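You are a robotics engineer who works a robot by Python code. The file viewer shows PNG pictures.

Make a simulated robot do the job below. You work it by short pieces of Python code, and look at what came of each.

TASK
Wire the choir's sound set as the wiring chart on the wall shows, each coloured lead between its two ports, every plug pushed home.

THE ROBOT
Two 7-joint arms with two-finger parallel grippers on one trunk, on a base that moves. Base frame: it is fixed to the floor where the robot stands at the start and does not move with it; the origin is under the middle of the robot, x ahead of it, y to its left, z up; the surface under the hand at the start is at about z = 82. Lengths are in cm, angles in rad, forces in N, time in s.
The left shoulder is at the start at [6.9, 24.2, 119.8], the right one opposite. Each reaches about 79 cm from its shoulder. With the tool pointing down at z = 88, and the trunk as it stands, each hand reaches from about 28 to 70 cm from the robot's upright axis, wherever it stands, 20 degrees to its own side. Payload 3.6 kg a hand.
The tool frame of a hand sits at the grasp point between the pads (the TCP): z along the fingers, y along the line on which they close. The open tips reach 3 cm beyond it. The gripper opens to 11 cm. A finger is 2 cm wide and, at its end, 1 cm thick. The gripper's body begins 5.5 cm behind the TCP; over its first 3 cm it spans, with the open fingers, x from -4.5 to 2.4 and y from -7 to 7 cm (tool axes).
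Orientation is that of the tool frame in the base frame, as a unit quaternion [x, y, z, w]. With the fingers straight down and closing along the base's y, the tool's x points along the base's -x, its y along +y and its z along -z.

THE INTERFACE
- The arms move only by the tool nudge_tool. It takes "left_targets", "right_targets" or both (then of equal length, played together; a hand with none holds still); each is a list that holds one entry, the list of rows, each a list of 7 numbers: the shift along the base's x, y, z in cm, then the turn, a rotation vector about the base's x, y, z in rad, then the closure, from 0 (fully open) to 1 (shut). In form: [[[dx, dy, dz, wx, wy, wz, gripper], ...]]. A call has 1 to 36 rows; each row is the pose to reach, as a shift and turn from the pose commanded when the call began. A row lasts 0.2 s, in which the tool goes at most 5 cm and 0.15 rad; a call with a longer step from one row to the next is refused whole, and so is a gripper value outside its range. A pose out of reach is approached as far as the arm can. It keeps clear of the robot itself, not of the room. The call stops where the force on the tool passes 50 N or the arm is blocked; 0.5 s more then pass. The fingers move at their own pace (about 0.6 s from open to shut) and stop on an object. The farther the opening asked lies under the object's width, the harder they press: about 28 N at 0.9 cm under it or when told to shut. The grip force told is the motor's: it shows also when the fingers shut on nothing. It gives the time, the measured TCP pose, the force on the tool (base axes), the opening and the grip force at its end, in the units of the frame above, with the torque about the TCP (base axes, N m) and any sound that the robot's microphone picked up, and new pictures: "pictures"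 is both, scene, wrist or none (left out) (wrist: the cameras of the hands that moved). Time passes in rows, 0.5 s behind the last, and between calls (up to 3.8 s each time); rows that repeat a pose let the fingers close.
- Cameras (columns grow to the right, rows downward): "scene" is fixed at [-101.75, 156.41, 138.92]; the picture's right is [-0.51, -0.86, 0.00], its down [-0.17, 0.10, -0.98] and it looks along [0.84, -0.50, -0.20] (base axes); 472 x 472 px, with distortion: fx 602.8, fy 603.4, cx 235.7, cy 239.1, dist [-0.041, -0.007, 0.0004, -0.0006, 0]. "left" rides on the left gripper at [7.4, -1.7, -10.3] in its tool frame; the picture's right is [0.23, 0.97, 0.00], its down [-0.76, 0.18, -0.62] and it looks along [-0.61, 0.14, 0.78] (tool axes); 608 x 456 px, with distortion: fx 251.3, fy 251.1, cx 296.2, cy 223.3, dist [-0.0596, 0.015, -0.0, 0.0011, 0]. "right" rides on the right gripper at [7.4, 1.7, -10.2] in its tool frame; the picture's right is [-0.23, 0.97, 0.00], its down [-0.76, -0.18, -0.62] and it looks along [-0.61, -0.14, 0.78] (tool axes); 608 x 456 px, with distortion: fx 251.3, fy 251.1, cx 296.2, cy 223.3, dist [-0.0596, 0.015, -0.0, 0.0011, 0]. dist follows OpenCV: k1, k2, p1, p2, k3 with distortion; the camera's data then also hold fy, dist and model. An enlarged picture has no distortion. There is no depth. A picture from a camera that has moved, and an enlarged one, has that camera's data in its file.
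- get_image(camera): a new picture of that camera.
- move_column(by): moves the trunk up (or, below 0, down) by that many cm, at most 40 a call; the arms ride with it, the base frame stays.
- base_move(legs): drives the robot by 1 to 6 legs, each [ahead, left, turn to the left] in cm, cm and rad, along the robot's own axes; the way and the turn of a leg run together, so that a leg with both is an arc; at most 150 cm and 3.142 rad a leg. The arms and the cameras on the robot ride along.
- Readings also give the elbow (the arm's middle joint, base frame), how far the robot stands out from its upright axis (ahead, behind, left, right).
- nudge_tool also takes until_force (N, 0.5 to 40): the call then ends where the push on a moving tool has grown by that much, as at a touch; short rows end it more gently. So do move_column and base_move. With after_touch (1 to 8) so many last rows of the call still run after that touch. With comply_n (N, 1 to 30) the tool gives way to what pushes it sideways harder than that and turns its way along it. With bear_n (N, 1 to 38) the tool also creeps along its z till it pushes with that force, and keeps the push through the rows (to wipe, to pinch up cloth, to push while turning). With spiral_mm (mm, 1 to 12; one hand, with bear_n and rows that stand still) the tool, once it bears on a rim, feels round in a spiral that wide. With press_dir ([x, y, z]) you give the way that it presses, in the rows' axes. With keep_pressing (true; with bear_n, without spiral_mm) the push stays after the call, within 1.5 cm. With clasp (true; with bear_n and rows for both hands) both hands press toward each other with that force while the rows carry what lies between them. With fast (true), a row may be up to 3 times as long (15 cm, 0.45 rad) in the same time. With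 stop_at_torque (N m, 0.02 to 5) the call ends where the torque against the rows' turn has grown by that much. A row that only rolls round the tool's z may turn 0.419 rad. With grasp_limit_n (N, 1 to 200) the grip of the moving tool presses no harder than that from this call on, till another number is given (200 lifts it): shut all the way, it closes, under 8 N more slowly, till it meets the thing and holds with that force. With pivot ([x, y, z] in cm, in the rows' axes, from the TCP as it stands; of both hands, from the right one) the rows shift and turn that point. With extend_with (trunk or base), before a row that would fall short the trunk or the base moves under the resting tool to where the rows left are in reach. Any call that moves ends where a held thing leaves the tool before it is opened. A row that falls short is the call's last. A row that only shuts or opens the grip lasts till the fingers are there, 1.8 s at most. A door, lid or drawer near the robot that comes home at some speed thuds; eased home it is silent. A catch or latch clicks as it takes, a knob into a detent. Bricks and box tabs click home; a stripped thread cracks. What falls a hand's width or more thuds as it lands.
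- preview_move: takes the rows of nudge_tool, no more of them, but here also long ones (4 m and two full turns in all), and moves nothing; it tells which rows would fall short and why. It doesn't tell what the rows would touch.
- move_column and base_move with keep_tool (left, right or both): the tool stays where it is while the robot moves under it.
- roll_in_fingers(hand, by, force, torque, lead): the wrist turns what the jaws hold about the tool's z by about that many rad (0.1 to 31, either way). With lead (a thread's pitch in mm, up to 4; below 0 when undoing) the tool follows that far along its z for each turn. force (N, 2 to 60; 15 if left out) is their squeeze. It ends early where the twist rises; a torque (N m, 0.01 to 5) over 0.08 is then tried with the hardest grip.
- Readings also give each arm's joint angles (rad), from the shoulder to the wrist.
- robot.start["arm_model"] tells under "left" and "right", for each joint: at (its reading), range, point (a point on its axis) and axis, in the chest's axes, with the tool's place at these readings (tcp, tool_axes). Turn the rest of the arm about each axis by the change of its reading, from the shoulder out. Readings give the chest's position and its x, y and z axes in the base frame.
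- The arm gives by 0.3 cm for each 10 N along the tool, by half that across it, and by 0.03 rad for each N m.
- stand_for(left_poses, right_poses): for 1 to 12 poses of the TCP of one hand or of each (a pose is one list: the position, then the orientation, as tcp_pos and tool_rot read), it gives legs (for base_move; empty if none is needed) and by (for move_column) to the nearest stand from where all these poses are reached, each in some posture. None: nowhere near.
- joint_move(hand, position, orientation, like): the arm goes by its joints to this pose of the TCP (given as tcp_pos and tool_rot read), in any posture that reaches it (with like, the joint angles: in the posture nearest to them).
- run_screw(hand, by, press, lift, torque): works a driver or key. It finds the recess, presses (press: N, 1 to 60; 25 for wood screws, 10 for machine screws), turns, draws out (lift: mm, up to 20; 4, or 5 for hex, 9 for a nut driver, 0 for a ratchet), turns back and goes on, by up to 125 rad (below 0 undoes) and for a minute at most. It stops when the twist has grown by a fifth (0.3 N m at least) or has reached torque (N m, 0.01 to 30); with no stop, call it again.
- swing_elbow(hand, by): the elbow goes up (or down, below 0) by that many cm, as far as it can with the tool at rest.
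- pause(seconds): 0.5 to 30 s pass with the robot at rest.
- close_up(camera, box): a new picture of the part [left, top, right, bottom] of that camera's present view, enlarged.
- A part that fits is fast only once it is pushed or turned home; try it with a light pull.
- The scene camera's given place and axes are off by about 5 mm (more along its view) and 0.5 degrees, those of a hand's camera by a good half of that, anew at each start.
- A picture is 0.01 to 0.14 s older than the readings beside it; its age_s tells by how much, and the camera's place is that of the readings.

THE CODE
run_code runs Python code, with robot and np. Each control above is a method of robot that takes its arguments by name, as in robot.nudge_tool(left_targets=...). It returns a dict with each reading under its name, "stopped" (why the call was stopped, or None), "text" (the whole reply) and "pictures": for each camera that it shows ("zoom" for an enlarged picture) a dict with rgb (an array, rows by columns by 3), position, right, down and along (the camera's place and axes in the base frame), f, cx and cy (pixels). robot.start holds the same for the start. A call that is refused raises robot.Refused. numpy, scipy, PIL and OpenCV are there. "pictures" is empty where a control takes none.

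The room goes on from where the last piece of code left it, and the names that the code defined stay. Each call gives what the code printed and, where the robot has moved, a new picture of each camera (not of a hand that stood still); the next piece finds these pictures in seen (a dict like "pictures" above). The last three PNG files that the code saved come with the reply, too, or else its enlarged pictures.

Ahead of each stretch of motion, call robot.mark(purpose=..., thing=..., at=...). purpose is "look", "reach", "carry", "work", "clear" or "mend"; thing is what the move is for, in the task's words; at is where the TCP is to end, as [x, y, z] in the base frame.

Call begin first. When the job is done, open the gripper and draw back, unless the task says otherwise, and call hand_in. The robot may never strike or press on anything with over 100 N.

Request:
begin()

```text
The code runs in /workdir/runs/start0.
time: 0.0
left_tcp_pos: [27.67, 37.07, 118.91]
left_tool_rot: [0.0, 1.0, 0.0, 0.003]
left_force: [-0.7, 0.1, -0.4]
left_torque: [0.02, 0.02, 0.0]
left_grip_width: 11.01
left_finger_force: 0.0
left_joint angles: [0.588, 2.255, -0.093, 2.283, 2.861, -1.778, 1.037]
left_elbow: [0.84, 48.41, 138.66]
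right_tcp_pos: [40.47, 8.12, 122.95]
right_tool_rot: [0.0, 1.0, 0.0, 0.0]
right_force: [-0.1, 0.3, 0.2]
right_torque: [0.02, -0.02, 0.02]
right_grip_width: 11.0
right_finger_force: 0.1
right_joint angles: [2.335, -0.065, -1.628, 1.286, -1.621, 2.033, -2.463]
right_elbow: [32.1, -19.22, 138.03]
trunk travel left (down, up): [-31.4, 44.9]
robot x, y, heading: [-0.22, -0.13, -0.005]
stands out: [46.2, 27.0, 56.4, 29.8]
chest position: [5.07, 0.04, 120.05]
chest axes: [[0.9908, 0.0, -0.1357], [0.0, 1.0, -0.0002], [0.1357, 0.0002, 0.9908]]
at 0 s; pictures: scene, right, left
```

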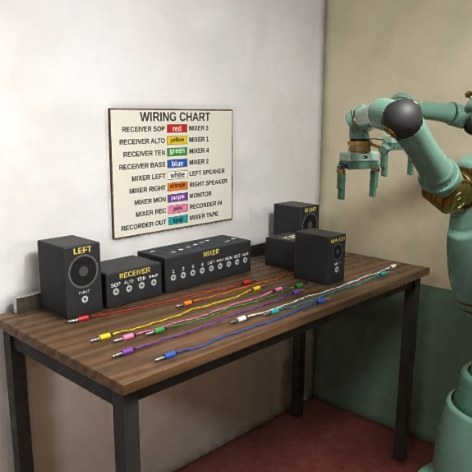

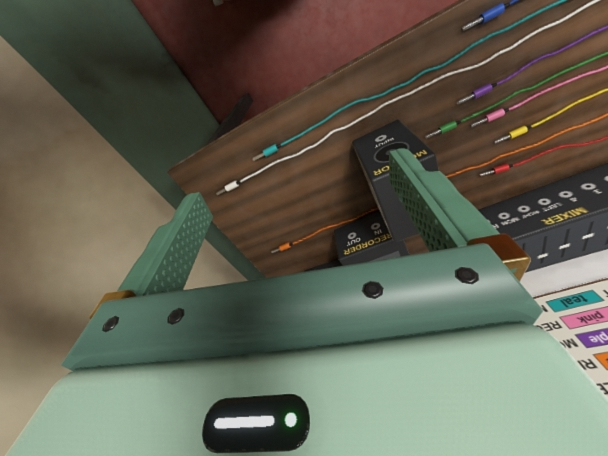

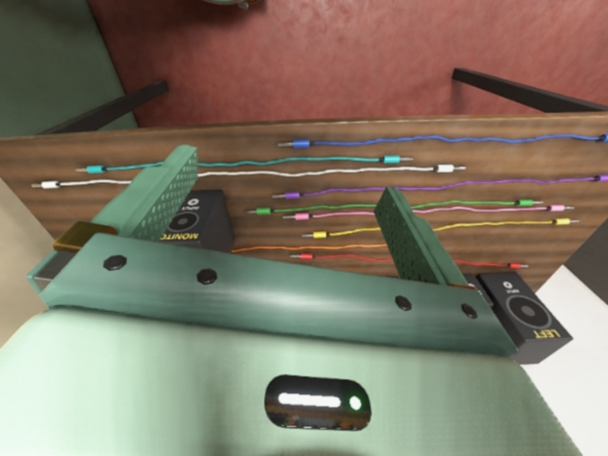

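```python
from PIL import Image
import json
print(robot.start.keys())
print({k:v for k,v in robot.start.items() if k not in ('pictures','text')})
for n,p in robot.start['pictures'].items():
    print(n,{k:v for k,v in p.items() if k!='rgb'})
def save(p,name,scale=1):
    im=Image.fromarray(p['rgb'])
    if scale!=1: im=im.resize((int(im.width*scale),int(im.height*scale)),Image.LANCZOS)
    im.save(name)
z=robot.close_up(camera='scene',box=[100,100,245,245]); save(z['pictures']['zoom'],'chart.png')
z=robot.close_up(camera='scene',box=[30,210,170,350]); save(z['pictures']['zoom'],'a.png')
z=robot.close_up(camera='scene',box=[140,200,280,340]); save(z['pictures']['zoom'],'b.png')
print({k:v for k,v in z['pictures']['zoom'].items() if k!='rgb'}, z['pictures']['zoom']['rgb'].shape)
```

```text
dict_keys(['stopped', 'text', 'time', 'left_tcp_pos', 'left_tool_rot', 'left_force', 'left_torque', 'left_grip_width', 'left_finger_force', 'left_joint angles', 'left_elbow', 'right_tcp_pos', 'right_tool_rot', 'right_force', 'right_torque', 'right_grip_width', 'right_finger_force', 'right_joint angles', 'right_elbow', 'trunk travel left (down, up)', 'robot x, y, heading', 'stands out', 'chest position', 'chest axes', 'pictures', 'arm_model'])
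{'stopped': None, 'time': 0.0, 'left_tcp_pos': [27.67, 37.07, 118.91], 'left_tool_rot': [0.0, 1.0, 0.0, 0.003], 'left_force': [-0.7, 0.1, -0.4], 'left_torque': [0.02, 0.02, 0.0], 'left_grip_width': 11.01, 'left_finger_force': 0.0, 'left_joint angles': [0.588, 2.255, -0.093, 2.283, 2.861, -1.778, 1.037], 'left_elbow': [0.84, 48.41, 138.66], 'right_tcp_pos': [40.47, 8.12, 122.95], 'right_tool_rot': [0.0, 1.0, 0.0, 0.0], 'right_force': [-0.1, 0.3, 0.2], 'right_torque': [0.02, -0.02, 0.02], 'right_grip_width': 11.0, 'right_finger_force': 0.1, 'right_joint angles': [2.335, -0.065, -1.628, 1.286, -1.621, 2.033, -2.463], 'right_elbow': [32.1, -19.22, 138.03], 'trunk travel left (down, up)': [-31.4, 44.9], 'robot x, y, heading': [-0.22, -0.13, -0.005], 'stands out': [46.2, 27.0, 56.4, 29.8], 'chest position': [5.07, 0.04, 120.05], 'chest axes': [[0.9908, 0.0, -0.1357], [0.0, 1.0, -0.0002], [0.1357, 0.0002, 0.9908]], 'arm_model': {'left': {'at': [0.5873, 2.25462, -0.09198, 2.28341, 2.8599, -1.77919, 1.0362], 'range': [[-1.15192, 2.96706], [-0.40143, 2.56563], [-2.56563, 2.56563], [0.03491, 2.51327], [-2.86234, 2.86234], [-2.86234, 2.86234], [-3.00197, 3.00197]], 'point': [[1.95, 17.34, 0.02], [1.95, 24.14, 0.03], [-1.33, 31.4, 4.95], [-6.45, 48.49, 17.87], [2.6, 46.05, 20.24], [19.95, 36.98, 20.81], [20.72, 37.0, 15.37]], 'axis': [[0.0, -1.0, -0.0002], [0.8322, -0.0001, 0.5545], [0.3503, -0.775, -0.5259], [0.3516, 0.6293, -0.6931], [-0.8859, 0.4629, -0.0291], [-0.8084, -0.4421, 0.3886], [-0.1412, -0.0028, 0.99]], 'slides': [False, False, False, False, False, False, False], 'tcp': [22.63, 37.04, 2.0], 'tool_axes': [[-0.99, 0.0006, -0.1412], [0.0002, 1.0, 0.0029], [0.1412, 0.0028, -0.99]]}, 'right': {'at': [2.33455, -0.06388, -1.62804, 1.28683, -1.62089, 2.03261, -2.46196], 'range':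 [[-1.15192, 2.96706], [-0.40143, 2.56563], [-2.56563, 2.56563], [0.03491, 2.51327], [-2.86234, 2.86234], [-2.86234, 2.86234], [-3.00197, 3.00197]], 'point': [[1.95, -17.39, 0.02], [1.95, -24.2, 0.02], [8.69, -23.6, 6.48], [24.41, -19.31, 21.31], [28.24, -10.96, 24.35], [32.07, 8.12, 26.53], [32.82, 8.12, 21.08]], 'axis': [[0.0, -1.0, -0.0002], [0.692, 0.0002, -0.7219], [0.7205, 0.0636, 0.6906], [-0.6935, 0.057, 0.7182], [0.1958, 0.9743, 0.1117], [-0.4717, 0.6734, -0.5692], [0.1355, 0.0002, -0.9908]], 'slides': [False, False, False, False, False, False, False], 'tcp': [34.65, 8.12, 7.71], 'tool_axes': [[-0.9908, -0.0004, -0.1355], [-0.0004, 1.0, 0.0001], [0.1355, 0.0002, -0.9908]]}}}
scene {'position': array([-101.75,  156.41,  138.92]), 'right': array([-0.5146, -0.8575,  0.    ]), 'down': array([-0.1744,  0.1047, -0.9791]), 'along': array([ 0.8395, -0.5038, -0.2034]), 'f': 602.8, 'cx': 235.7, 'cy': 239.1, 'fy': 603.4, 'dist': array([-0.041 , -0.007 ,  0.0004, -0.0006,  0.    ]), 'model': 'radial', 'age_s': 0.043}
right {'position': array([ 32.9 ,   9.87, 133.16]), 'right': array([ 0.2271,  0.9738, -0.001 ]), 'down': array([ 0.7624, -0.1772,  0.6224]), 'along': array([ 0.6059, -0.1421, -0.7828]), 'f': 251.3, 'cx': 296.2, 'cy': 223.3, 'fy': 251.1, 'dist': array([-0.0596,  0.015 , -0.    ,  0.0011,  0.    ]), 'model': 'radial', 'age_s': 0.042}
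left {'position': array([ 20.29,  35.4 , 129.09]), 'right': array([-0.2247,  0.9744,  0.0022]), 'down': array([0.7587, 0.1736, 0.6279]), 'along': array([ 0.6114,  0.1427, -0.7783]), 'f': 251.3, 'cx': 296.2, 'cy': 223.3, 'fy': 251.1, 'dist': array([-0.0596,  0.015 , -0.    ,  0.0011,  0.    ]), 'model': 'radial', 'age_s': 0.02}
{'position': array([-101.75,  156.41,  138.92]), 'right': array([-0.5146, -0.8575,  0.    ]), 'down': array([-0.1744,  0.1047, -0.9791]), 'along': array([ 0.8395, -0.5038, -0.2034]), 'f': 2029.4, 'cx': 322.6, 'cy': 131.8, 'age_s': 0.043} (472, 472, 3)
at 0 s; pictures: chart.png, a.png, b.png
```

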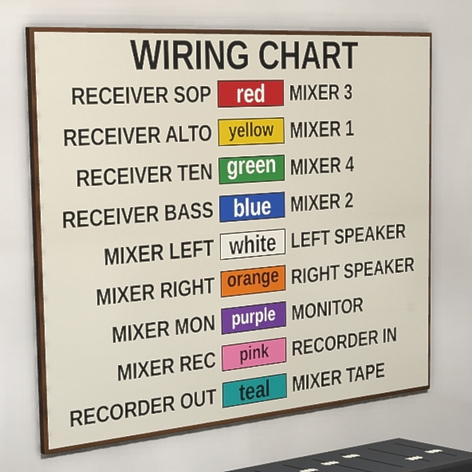

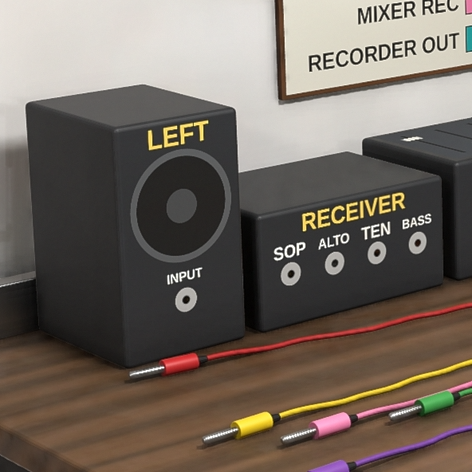

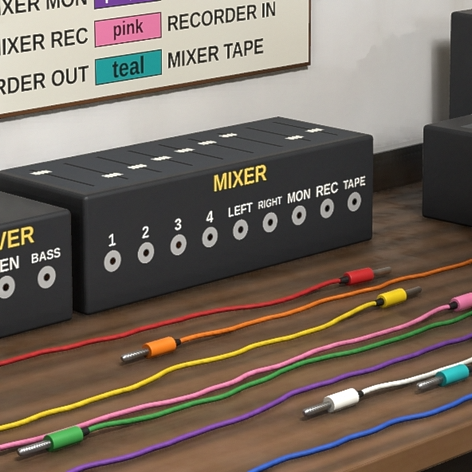

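```python
z=robot.close_up(camera='scene',box=[250,180,410,340]); save(z['pictures']['zoom'],'a.png',1.5)
z=robot.close_up(camera='right',box=[200,80,460,290]); save(z['pictures']['zoom'],'b.png',1.5)
z=robot.close_up(camera='left',box=[230,120,608,380]); save(z['pictures']['zoom'],'c.png',1.5)
```

```text
at 0 s; pictures: a.png, b.png, c.png
```

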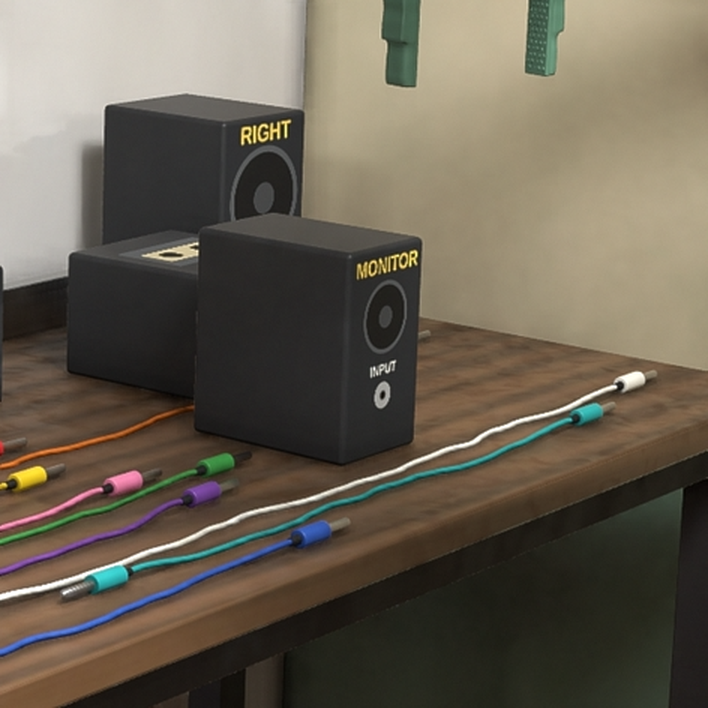

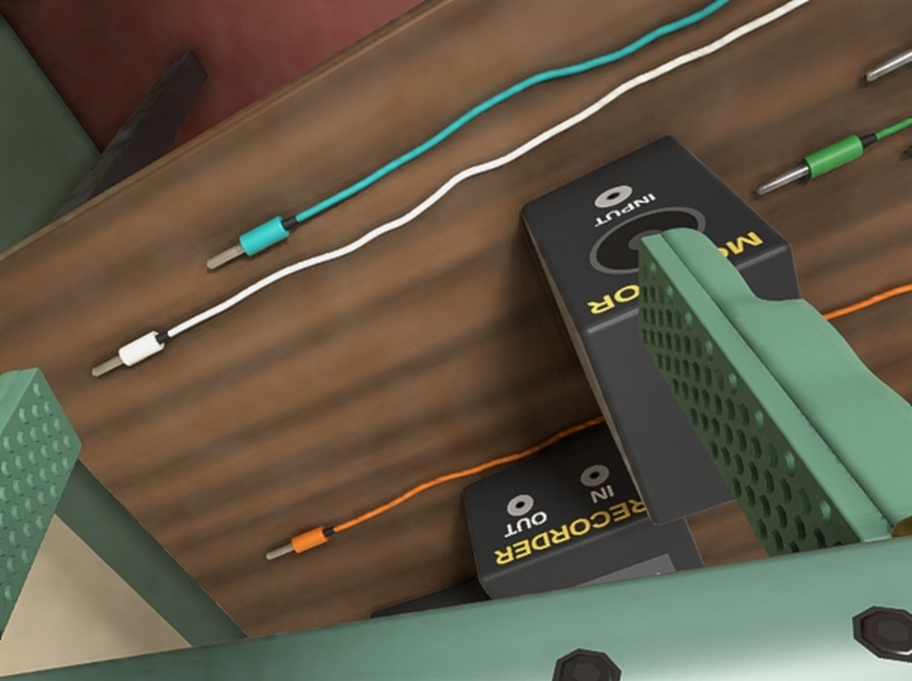

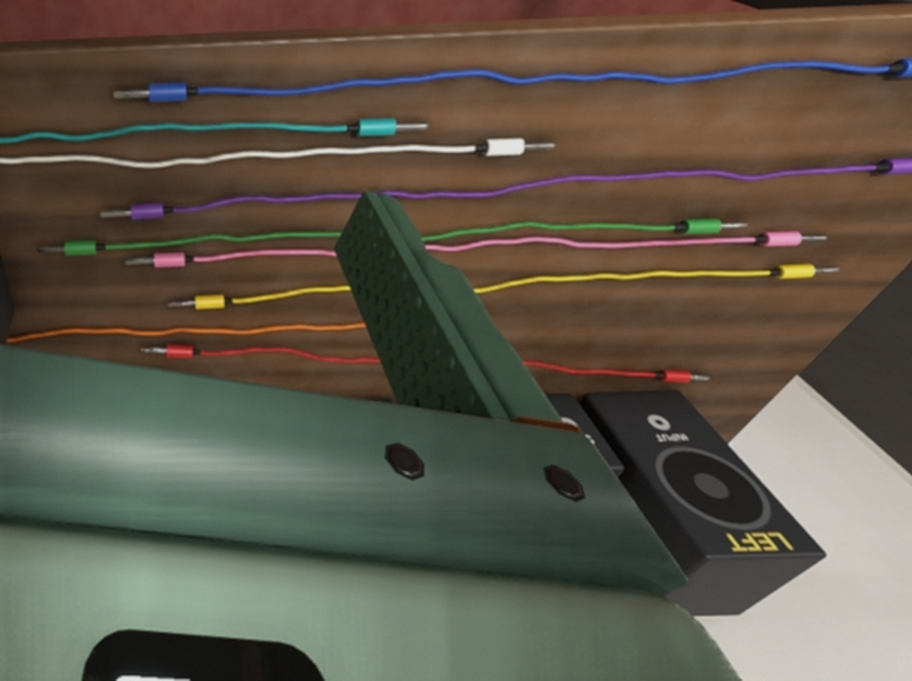

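```python
import cv2
from scipy.spatial.transform import Rotation as Rot
def Rcam(p): return np.array([p['right'],p['down'],p['along']],float)
def Kof(p): return np.array([[p['f'],0,p['cx']],[0,p.get('fy',p['f']),p['cy']],[0,0,1.]])
def proj(p,X):
    X=np.atleast_2d(np.array(X,float)); c=(X-p['position'])@Rcam(p).T
    x=c[:,0]/c[:,2]; y=c[:,1]/c[:,2]
    if 'dist' in p and p['dist'] is not None:
        k1,k2,p1,p2,k3=p['dist']; r2=x*x+y*y; s=1+k1*r2+k2*r2*r2+k3*r2**3
        x,y=x*s+2*p1*x*y+p2*(r2+2*x*x), y*s+p1*(r2+2*y*y)+2*p2*x*y
    uv=np.stack([p['f']*x+p['cx'],p.get('fy',p['f'])*y+p['cy']],1)
    uv[c[:,2]<=0]=-1e4
    return uv
def ray(p,u,v):
    if 'dist' in p and p['dist'] is not None:
        x,y=cv2.undistortPointsIter(np.array([[[u,v]]],float),Kof(p),np.array(p['dist'],float),None,None,(3,50,1e-9))[0,0]
    else: x=(u-p['cx'])/p['f']; y=(v-p['cy'])/p.get('fy',p['f'])
    d=Rcam(p).T@np.array([x,y,1.]); return d/np.linalg.norm(d)
def onplane(p,u,v,val,ax=2):
    d=ray(p,u,v); t=(val-p['position'][ax])/d[ax]; return p['position']+t*d
def tri(obs):
    A=np.zeros((3,3)); b=np.zeros(3)
    for p,u,v in obs:
        d=ray(p,u,v); M=np.eye(3)-np.outer(d,d); w=1/np.linalg.norm(p['position']-np.array([50,20,85]))**0
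        A+=M*w; b+=M@p['position']*w
    X=np.linalg.solve(A,b)
    return X,[float(np.linalg.norm(np.cross(X-p['position'],ray(p,u,v)))) for p,u,v in obs]
def topdown(p,z,xr=(20,95),yr=(-60,100),s=7):
    ys=np.arange(yr[1],yr[0],-1/s); xs=np.arange(xr[1],xr[0],-1/s)
    Y,X=np.meshgrid(ys,xs); P=np.stack([X.ravel(),Y.ravel(),np.full(X.size,z)],1)
    uv=proj(p,P).reshape(X.shape+(2,)).astype(np.float32)
    im=cv2.remap(p['rgb'],uv[...,0],uv[...,1],cv2.INTER_CUBIC).copy()
    for y in range(int(np.ceil(yr[0]/10))*10,int(yr[1])+1,10):
        c=int((yr[1]-y)*s); cv2.line(im,(c,0),(c,8),(0,255,255),1); cv2.putText(im,str(y),(c-8,20),0,0.4,(0,255,255),1)
        for x in range(int(np.ceil(xr[0]/10))*10,int(xr[1])+1,10):
            r=int((xr[1]-x)*s); cv2.drawMarker(im,(c,r),(0,255,255),0,5,1)
    for x in range(int(np.ceil(xr[0]/10))*10,int(xr[1])+1,10):
        r=int((xr[1]-x)*s); cv2.putText(im,str(x),(2,r+4),0,0.4,(0,255,255),1)
    return im
S0=robot.start['pictures']
Image.fromarray(topdown(S0['left'],82.5)).save('a.png')
Image.fromarray(topdown(S0['right'],82.5)).save('b.png')
Image.fromarray(topdown(S0['scene'],82.5)).save('c.png')
```

```text
at 0 s; pictures: a.png, b.png, c.png
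```

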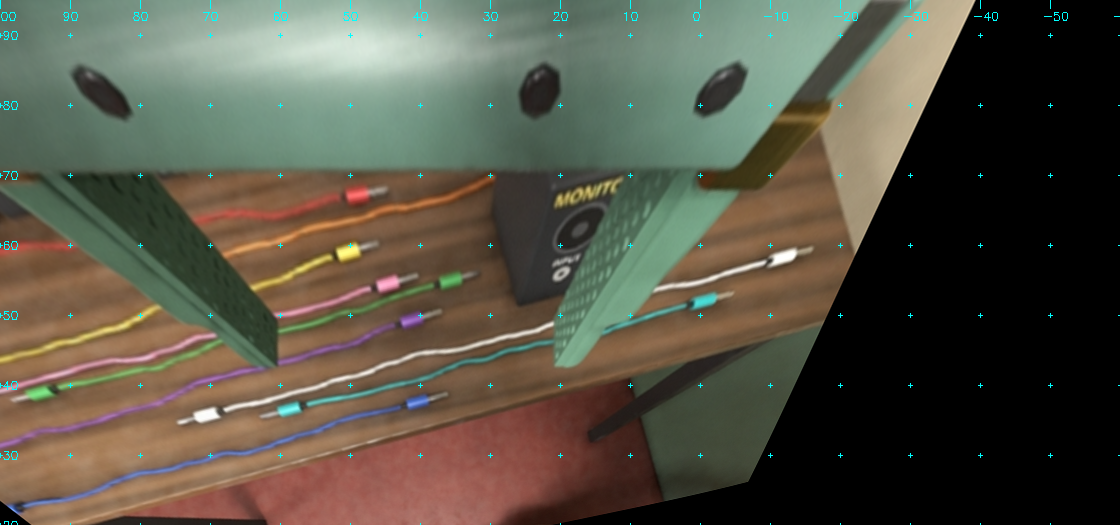

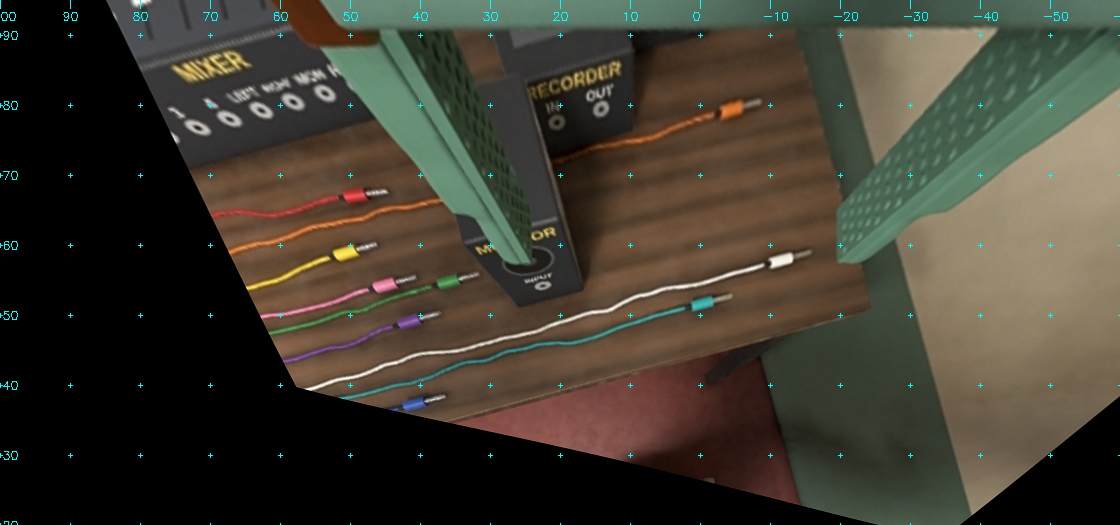

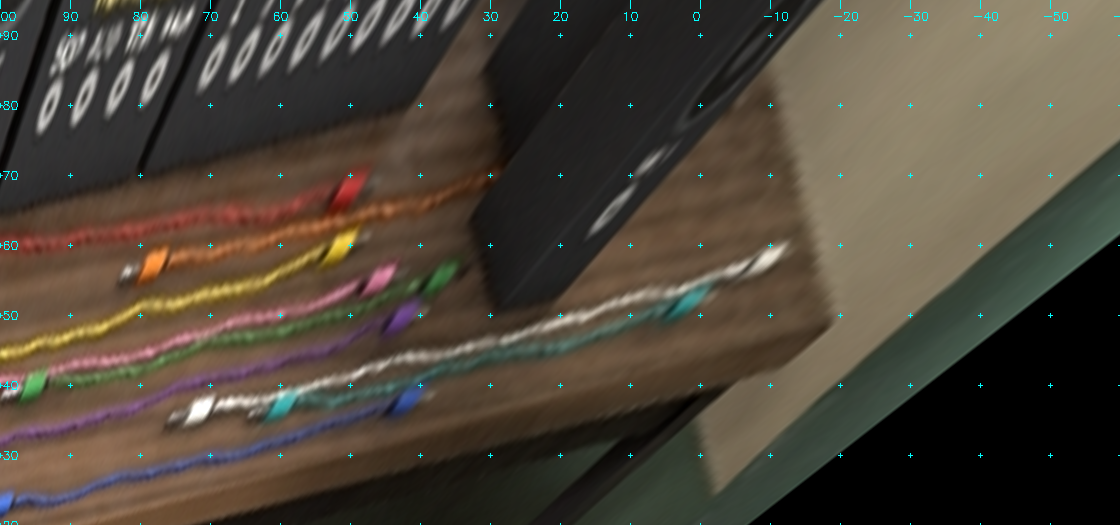

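```python
L0=S0['left']; R0=S0['right']; C0=S0['scene']
def zoom(cam,box): return robot.close_up(camera=cam,box=[int(b) for b in box])['pictures']['zoom']
def grid(p,name,scale=2,step=50):
    im=cv2.resize(p['rgb'],None,fx=scale,fy=scale,interpolation=cv2.INTER_CUBIC)
    Image.fromarray(im).save(name)
def rings(p,vmin=120,smax=50,amin=20,amax=5000):
    hsv=cv2.cvtColor(p['rgb'],cv2.COLOR_RGB2HSV)
    m=((hsv[...,2]>vmin)&(hsv[...,1]<smax)).astype(np.uint8)
    cs,h=cv2.findContours(m,cv2.RETR_CCOMP,cv2.CHAIN_APPROX_NONE)
    out=[]
    for i,c in enumerate(cs):
        if h[0][i][3]==-1 and h[0][i][2]!=-1 and len(c)>=8:
            a=cv2.contourArea(c)
            if amin<a<amax:
                e=cv2.fitEllipse(c); ea=np.pi*e[1][0]*e[1][1]/4
                ah=cv2.contourArea(cs[h[0][i][2]])
                if abs(a/ea-1)<0.06 and ah/a<0.4: out.append((round(e[0][0],2),round(e[0][1],2),round(e[1][0],1),round(e[1][1],1),round(ah/a,2)))
    return sorted(out)
ZS={}
for k,b in dict(l=[60,250,140,330],r=[100,240,180,320],m1=[160,230,240,310],m2=[190,225,270,305],mon=[290,225,370,305]).items():
    ZS[k]=zoom('scene',b); print(k,rings(ZS[k]))
ZR={}
for k,b in dict(mix=[480,160,608,256],mon=[320,110,448,206],rec=[310,190,438,286]).items():
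    ZR[k]=zoom('right',b); print(k,rings(ZR[k],vmin=100))
ZL={}
for k,b in dict(l=[440,250,568,346],mon=[130,165,258,261]).items():
    ZL[k]=zoom('left',b); print(k,rings(ZL[k],vmin=100))
save(ZS['m1'],'a.png',1.5); save(ZR['mix'],'b.png',1.5); save(ZL['l'],'c.png',1.5)
```

```text
l [(146.98, 288.82, 36.0, 44.3, 0.13), (328.47, 203.93, 19.0, 23.8, 0.36), (330.23, 243.91, 33.4, 42.1, 0.13), (406.93, 225.03, 32.2, 41.3, 0.13)]
r [(94.11, 302.78, 32.7, 41.4, 0.15), (171.02, 283.79, 31.4, 40.5, 0.15), (245.32, 265.63, 30.1, 39.7, 0.15), (316.82, 248.14, 29.0, 39.1, 0.15), (431.72, 219.98, 27.5, 37.3, 0.15)]
m1 [(78.2, 279.43, 27.3, 37.7, 0.15), (136.7, 265.11, 26.3, 36.8, 0.16), (193.49, 251.21, 25.8, 36.2, 0.15), (248.62, 237.62, 24.8, 35.9, 0.16), (302.29, 224.41, 24.2, 35.1, 0.16), (354.09, 211.81, 23.5, 34.8, 0.17), (404.58, 199.45, 22.6, 34.0, 0.17), (453.72, 187.28, 22.1, 33.4, 0.17)]
m2 [(16.48, 280.49, 25.8, 36.2, 0.15), (71.62, 266.97, 24.8, 35.5, 0.16), (125.22, 253.9, 24.2, 34.9, 0.17), (177.23, 241.03, 23.8, 34.5, 0.16), (227.62, 228.72, 22.8, 33.9, 0.17), (276.69, 216.73, 22.0, 33.2, 0.17), (324.32, 205.02, 21.3, 32.7, 0.18)]
mon [(275.1, 261.37, 19.4, 35.5, 0.15)]
mix [(111.63, 263.22, 28.1, 52.9, 0.13), (205.59, 231.88, 28.2, 56.7, 0.12), (303.73, 199.07, 28.2, 60.0, 0.13), (406.26, 164.81, 28.3, 65.0, 0.13), (514.29, 128.75, 28.5, 69.7, 0.13)]
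mon [(283.61, 139.74, 22.7, 57.2, 0.14)]
rec [(195.43, 214.52, 26.8, 39.9, 0.15)]
l [(315.81, 164.37, 21.8, 44.2, 0.13)]
mon [(306.47, 176.57, 25.0, 51.5, 0.13)]
at 0 s; pictures: a.png, b.png, c.png
```

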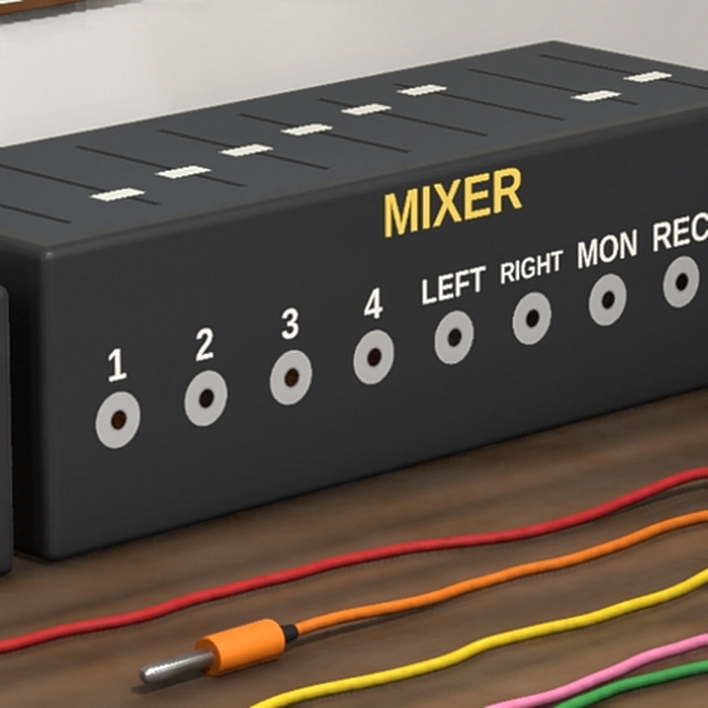

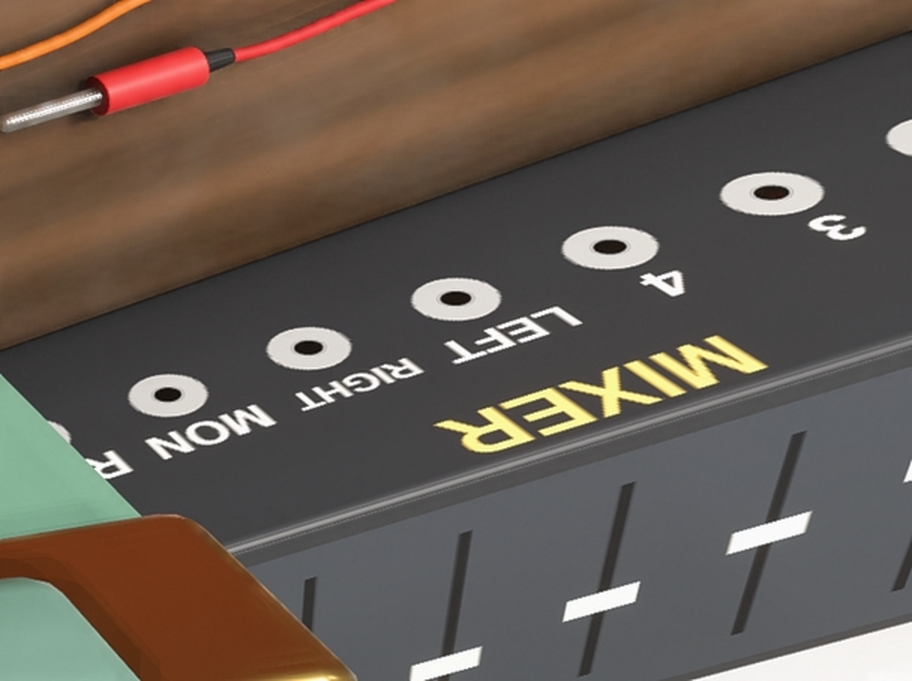

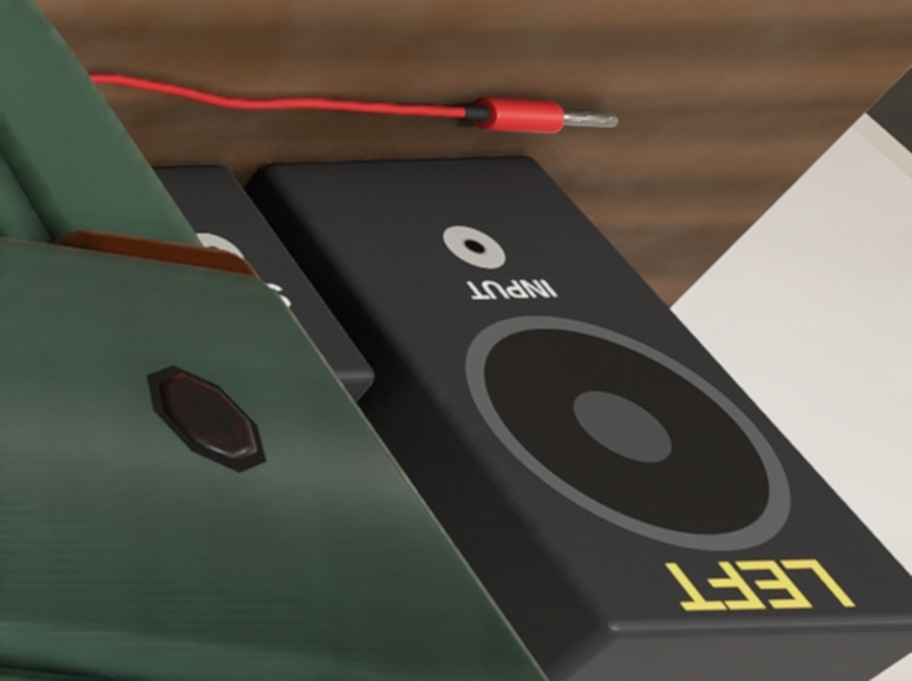

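```python
np.set_printoptions(precision=2,suppress=True,linewidth=150)
m1=rings(ZS['m1']); mr=rings(ZR['mix'],vmin=100)[::-1]
for i in range(5):
    print(i+3,*tri([(ZS['m1'],*m1[i+2][:2]),(ZR['mix'],*mr[i][:2])]))
print('left',*tri([(ZS['l'],146.98,288.82),(ZL['l'],315.81,164.37)]))
print('mon',*tri([(ZS['mon'],275.1,261.37),(ZL['mon'],306.47,176.57)]))
print('mon',*tri([(ZR['mon'],283.61,139.74),(ZL['mon'],306.47,176.57)]))
print('mon',*tri([(ZS['mon'],275.1,261.37),(ZR['mon'],283.61,139.74)]))
print('red',*tri([(ZR['mix'],150/1.5,80/1.5),(L0,230+180/912*378,120+351/912*378)]))
print('rec out',onplane(ZR['rec'],195.43,214.52,88))
def mosaic(cam,z,xr,yr,s,T=None,tile=(152,114)):
    pass
# table edge
for u,v in [(0,138),(150,127),(300,121),(450,117),(600,113)]: print(onplane(L0,u,v,82))
```

```text
3 [73.94 67.64 86.35] [0.30419169646532124, 0.3041916964653061]
4 [75.12 63.46 86.32] [0.31277021329811405, 0.31277021329810756]
5 [76.29 59.27 86.29] [0.31641574412967943, 0.31641574412969625]
6 [77.48 55.09 86.25] [0.32132879021546323, 0.32132879021545063]
7 [78.67 50.89 86.21] [0.3296263945174304, 0.3296263945174232]
left [ 62.99 108.06  86.38] [0.4320802289520656, 0.4320802289520795]
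mon [53.97 21.35 85.81] [0.5285064026499212, 0.5285064026499338]
mon [52.43 21.46 87.11] [0.052819343506704496, 0.05281934350673168]
mon [53.26 22.06 86.01] [0.4843911431842931, 0.4843911431842695]
red [66.11 47.89 85.71] [1.0419211857795385, 1.041921185779543]
rec out [74.54 13.8  88.  ]
[ 49.22 -18.08  82.  ]
[40.76 12.04 82.  ]
[33.73 39.31 82.  ]
[26.54 65.89 82.  ]
[19.01 93.08 82.  ]
at 0 s; pictures: none, as the robot has not moved
```

```python
def cmask(rgb,col):
    hsv=cv2.cvtColor(rgb,cv2.COLOR_RGB2HSV).astype(int); h,s,v=hsv[...,0],hsv[...,1],hsv[...,2]
    if col=='red': m=((h<5)|(h>174))&(s>150)&(v>70)
    if col=='orange': m=(h>=7)&(h<=17)&(s>165)&(v>125)
    if col=='yellow': m=(h>=20)&(h<=34)&(s>130)&(v>100)
    if col=='green': m=(h>=50)&(h<=72)&(s>115)&(v>50)
    if col=='teal': m=(h>=80)&(h<=97)&(s>120)&(v>60)
    if col=='blue': m=(h>=104)&(h<=122)&(s>110)&(v>60)
    if col=='purple': m=(h>=126)&(h<=148)&(s>90)&(v>50)
    if col=='pink': m=(h>=158)&(h<=176)&(s>60)&(s<160)&(v>105)
    if col=='white': m=(s<50)&(v>150)
    return m.astype(np.uint8)
def blob(p,col,X,dia=1.5,frac=0.55):
    d=np.dot(np.array(X)-p['position'],p['along']); k=max(3,int(dia*frac*p['f']/d))|1
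    m=cmask(p['rgb'],col); m=cv2.morphologyEx(m,cv2.MORPH_CLOSE,np.ones((3,3),np.uint8))
    m=cv2.morphologyEx(m,cv2.MORPH_OPEN,cv2.getStructuringElement(cv2.MORPH_ELLIPSE,(k,k)))
    n,lab,st,ce=cv2.connectedComponentsWithStats(m)
    if n<2: return None
    u=proj(p,X)[0]; i=1+np.argmin(np.linalg.norm(ce[1:]-u,axis=1))
    return ce[i],lab==i
def zoomat(cam,p0,X,w=None):
    u,v=proj(p0,X)[0]; H,W=p0['rgb'].shape[:2]
    w=w or W/6; h=w*H/W
    if not(0<u<W and 0<v<H): return None
    l=min(max(u-w/2,0),W-w); t=min(max(v-h/2,0),H-h)
    return zoom(cam,[l,t,l+w,t+h])
guess={'redR':(67,49),'redL':(56.5,108),'orangeR':(79,-4),'orangeL':(56.5,77),'yellowR':(59,50.5),'yellowL':(41.5,107),'pinkR':(54.5,45),'pinkL':(38,103),'greenR':(55,36),'greenL':(39,94.5),
'purpleR':(49,41.5),'purpleL':(28,108),'whiteR':(58,-12),'whiteL':(35.5,70.5),'tealR':(52,-0.5),'tealL':(36.5,58.5),'blueR':(37.5,40.5),'blueL':(22,99)}
OB={}; tiles=[]
for k,g in guess.items():
    X=[g[0],g[1],82.5]; OB[k]={}
    row=[]
    for cam in ['scene','left','right']:
        z=zoomat(cam,S0[cam],X)
        t=np.zeros((100,130,3),np.uint8)
        if z is not None:
            b=blob(z,k[:-1],X)
            if b is not None and np.linalg.norm(onplane(z,*b[0],82.5)-X)<6:
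                OB[k][cam]=(z,*b[0]); im=z['rgb'].copy(); im[cv2.morphologyEx(b[1].astype(np.uint8),cv2.MORPH_GRADIENT,np.ones((2,2)))>0]=[0,255,255]
                t=cv2.getRectSubPix(im,(130,100),tuple(map(float,b[0])))
        row.append(t)
    tiles.append(np.hstack(row))
    print(k,{c:onplane(*o,82.5) for c,o in OB[k].items()})
Image.fromarray(np.hstack([np.vstack(tiles[:9]),np.vstack(tiles[9:])])).save('a.png')
```

```text
redR {'scene': array([67.15, 50.56, 82.5 ])}
redL {'left': array([ 58.06, 108.72,  82.5 ])}
orangeR {'right': array([79.47, -4.4 , 82.5 ])}
orangeL {}
yellowR {'scene': array([58.97, 51.65, 82.5 ])}
yellowL {'left': array([ 41.55, 108.26,  82.5 ])}
pinkR {'scene': array([53.81, 46.44, 82.5 ]), 'left': array([54.57, 44.7 , 82.5 ]), 'right': array([54.33, 45.23, 82.5 ])}
pinkL {'left': array([ 38.4 , 103.46,  82.5 ])}
greenR {'scene': array([54.74, 37.35, 82.5 ])}
greenL {'scene': array([39.46, 95.37, 82.5 ]), 'left': array([38.98, 94.31, 82.5 ])}
purpleR {'scene': array([49.17, 42.78, 82.5 ]), 'left': array([49.51, 40.79, 82.5 ]), 'right': array([48.98, 42.16, 82.5 ])}
purpleL {'scene': array([ 29.97, 108.01,  82.5 ])}
whiteR {'scene': array([57.57, -9.2 , 82.5 ]), 'left': array([ 58.4 , -11.96,  82.5 ]), 'right': array([ 57.99, -11.57,  82.5 ])}
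whiteL {'scene': array([36.16, 71.59, 82.5 ]), 'left': array([35.76, 70.77, 82.5 ])}
tealR {'scene': array([51.12,  2.23, 82.5 ]), 'left': array([52.12, -0.57, 82.5 ]), 'right': array([51.76, -0.22, 82.5 ])}
tealL {'scene': array([36.6 , 59.96, 82.5 ])}
blueR {'scene': array([37.37, 42.04, 82.5 ]), 'left': array([37.77, 40.  , 82.5 ]), 'right': array([37.34, 41.  , 82.5 ])}
blueL {'scene': array([ 22.52, 100.12,  82.5 ])}
at 0 s; pictures: a.png
```

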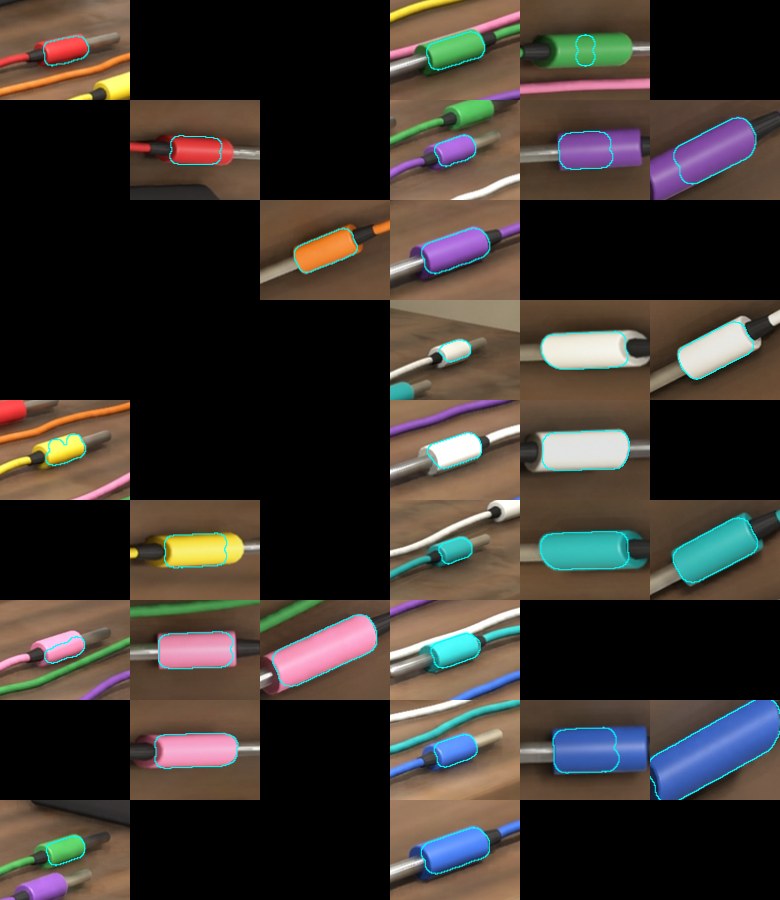

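```python
TH=0.267
def RT(): return Rot.from_rotvec([0,0,TH]).as_matrix()
def T2B(P): return np.array(P,float)@RT().T
def B2T(P): return np.array(P,float)@RT()
def tilesof(cam,n=4,region=None):
    W,H=(472,472) if cam=='scene' else (608,456)
    l0,t0,r0,b0=region or (0,0,W,H)
    w=W/n; h=H/n; out=[]
    for t in np.arange(t0,b0-1,h*0.85):
        for l in np.arange(l0,r0-1,w*0.85):
            l_=min(l,W-w); t_=min(t,H-h)
            out.append(zoom(cam,[l_,t_,l_+w,t_+h]))
    return out
def tdT(ps,z,ar=(38,102),lr=(-45,105),s=9,step=10):
    if isinstance(ps,dict): ps=[ps]
    ls=np.arange(lr[1],lr[0],-1/s); as_=np.arange(ar[1],ar[0],-1/s)
    Lg,Ag=np.meshgrid(ls,as_); P=T2B(np.stack([Ag.ravel(),Lg.ravel(),np.full(Ag.size,z)],1))
    im=np.zeros(Ag.shape+(3,),np.uint8)
    for p in ps:
        uv=proj(p,P).reshape(Ag.shape+(2,)).astype(np.float32); H,W=p['rgb'].shape[:2]
        ok=(uv[...,0]>1)&(uv[...,0]<W-2)&(uv[...,1]>1)&(uv[...,1]<H-2)
        if ok.any(): im[ok]=cv2.remap(p['rgb'],uv[...,0],uv[...,1],cv2.INTER_LINEAR)[ok]
    for y in range(int(np.ceil(lr[0]/step))*step,int(lr[1])+1,step):
        c=int(round((lr[1]-y)*s)); cv2.putText(im,str(y),(c-8,12),0,0.4,(0,255,255),1)
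        for x in range(int(np.ceil(ar[0]/step))*step,int(ar[1])+1,step):
            r=int(round((ar[1]-x)*s)); cv2.drawMarker(im,(c,r),(0,255,255),0,5,1)
    for x in range(int(np.ceil(ar[0]/step))*step,int(ar[1])+1,step):
        r=int(round((ar[1]-x)*s)); cv2.putText(im,str(x),(2,r+4),0,0.4,(0,255,255),1)
    return im
TL0=tilesof('left',3,(0,100,608,330)); TR0=tilesof('right',3,(150,0,608,300)); TS0=tilesof('scene',5,(0,220,440,400))
Image.fromarray(tdT(TL0,82.5)).save('a.png');Image.fromarray(tdT(TR0,82.5)).save('b.png');Image.fromarray(tdT(TS0,82.5)).save('c.png')
```

```text
at 0 s; pictures: a.png, b.png, c.png
```

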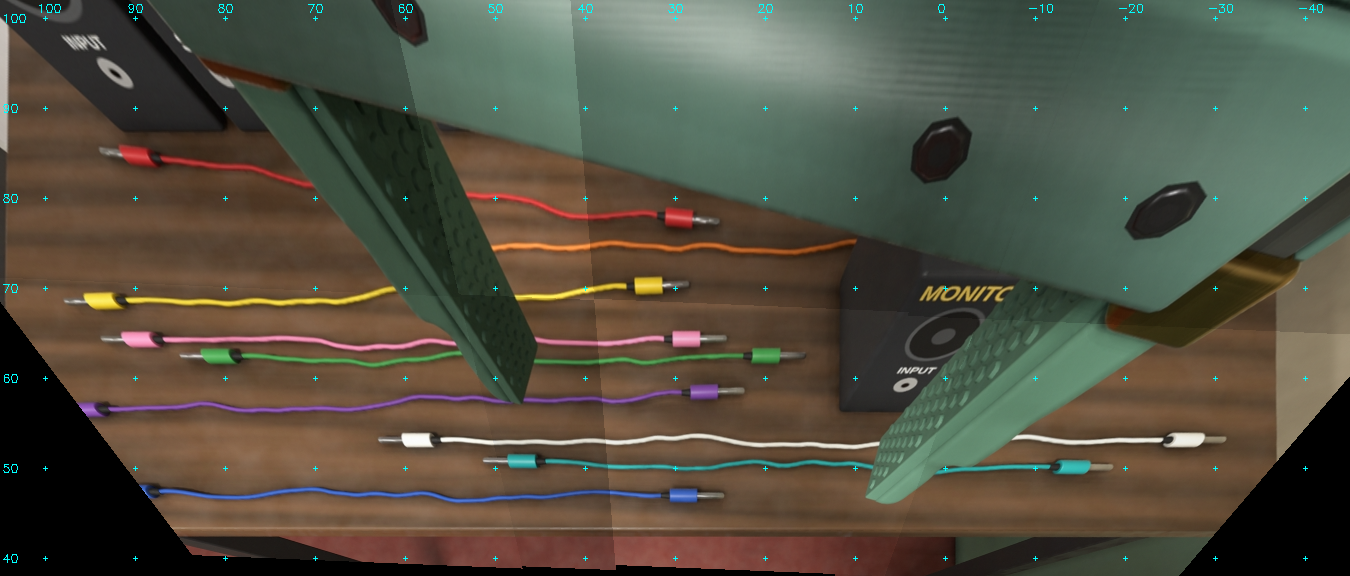

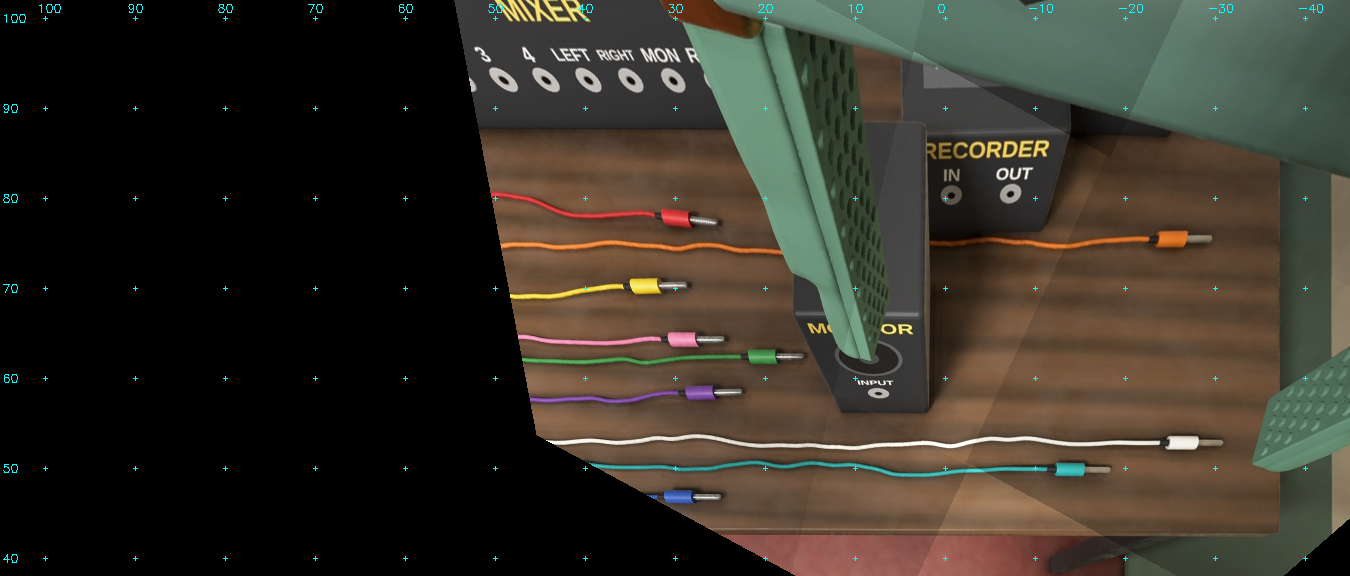

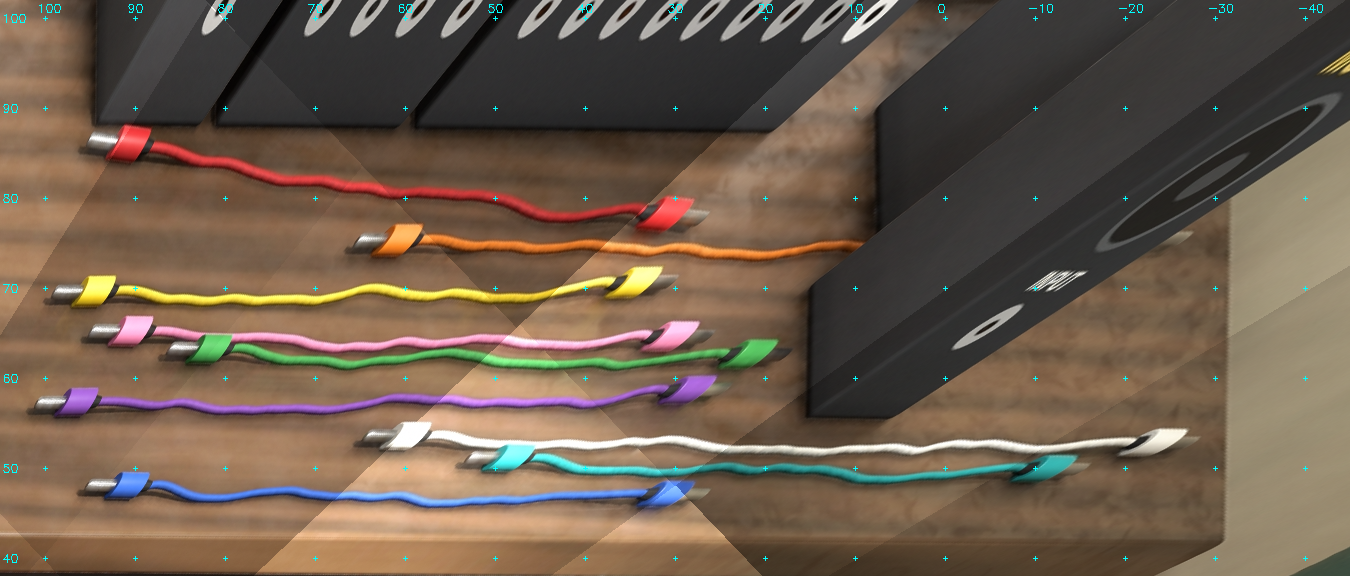

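```python
z=zoom('scene',[272,60,472,260]); save(z,'a.png',1.5)
z=zoom('scene',[252,252,472,472]); save(z,'b.png',1.5)
z=zoom('left',[130,0,400,130]); save(z,'c.png',1)
def toolR(yaw,tilt,roll=0):
    # plug axis horizontal along yaw (table frame); hand leans back by tilt, rolled about the plug axis (roll>0: hand leans right)
    R0=np.array([[-1,0,0],[0,1,0],[0,0,-1.]])
    return Rot.from_rotvec([0,0,yaw+TH]).as_matrix()@Rot.from_rotvec([roll,0,0]).as_matrix()@Rot.from_rotvec([0,-tilt,0]).as_matrix()@R0
def pose(a,l,z,yaw,tilt,roll=0):
    R=toolR(yaw,tilt,roll); return list(T2B([a,l,z])-2.3*R[:,2])+list(Rot.from_matrix(R).as_quat())
t=np.radians(32)
print(toolR(-TH,t))
h=np.pi/2
for name,kw in dict(
 all=dict(left_poses=[pose(86,85.7,87,0,t),pose(86,53,87,0,t),pose(68.6,93.5,83,h,t),pose(47.5,90,83,h,t)],right_poses=[pose(86,-19.3,87,0,t),pose(86,40,87,0,t),pose(75.5,-25,83,-h,t),pose(53,7,87,0,t)]),
 A=dict(left_poses=[pose(86,85.7,87,0,t),pose(86,61,87,0,t),pose(68.6,93.5,83,h,t),pose(47.5,90,83,h,t)],right_poses=[pose(86,19,87,0,t),pose(86,53,87,0,t),pose(78,29,83,-h,t),pose(47,29,83,-h,t)]),
 B=dict(left_poses=[pose(86,19,87,0,t),pose(86,32,87,0,t),pose(75,59.5,83,h,t),pose(50.8,47,83,h,t)],right_poses=[pose(86,-19.3,87,0,t),pose(75,0,87,0,t,0.6),pose(75.5,-25,83,-h,t),pose(53,7,87,0,t),pose(64,29,83,-h,t)])).items():
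    r=robot.stand_for(**kw); print(name,r.get('text'))
```

```text
[[-0.85  0.    0.53]
 [ 0.    1.    0.  ]
 [-0.53  0.   -0.85]]
all legs: None
by: None
A legs: [[7.5, 60.0, 0.0], [0.0, 0.0, 0.262]]
by: 0.0
B legs: None
by: None
at 0 s; pictures: scene, a.png, b.png, c.png
```

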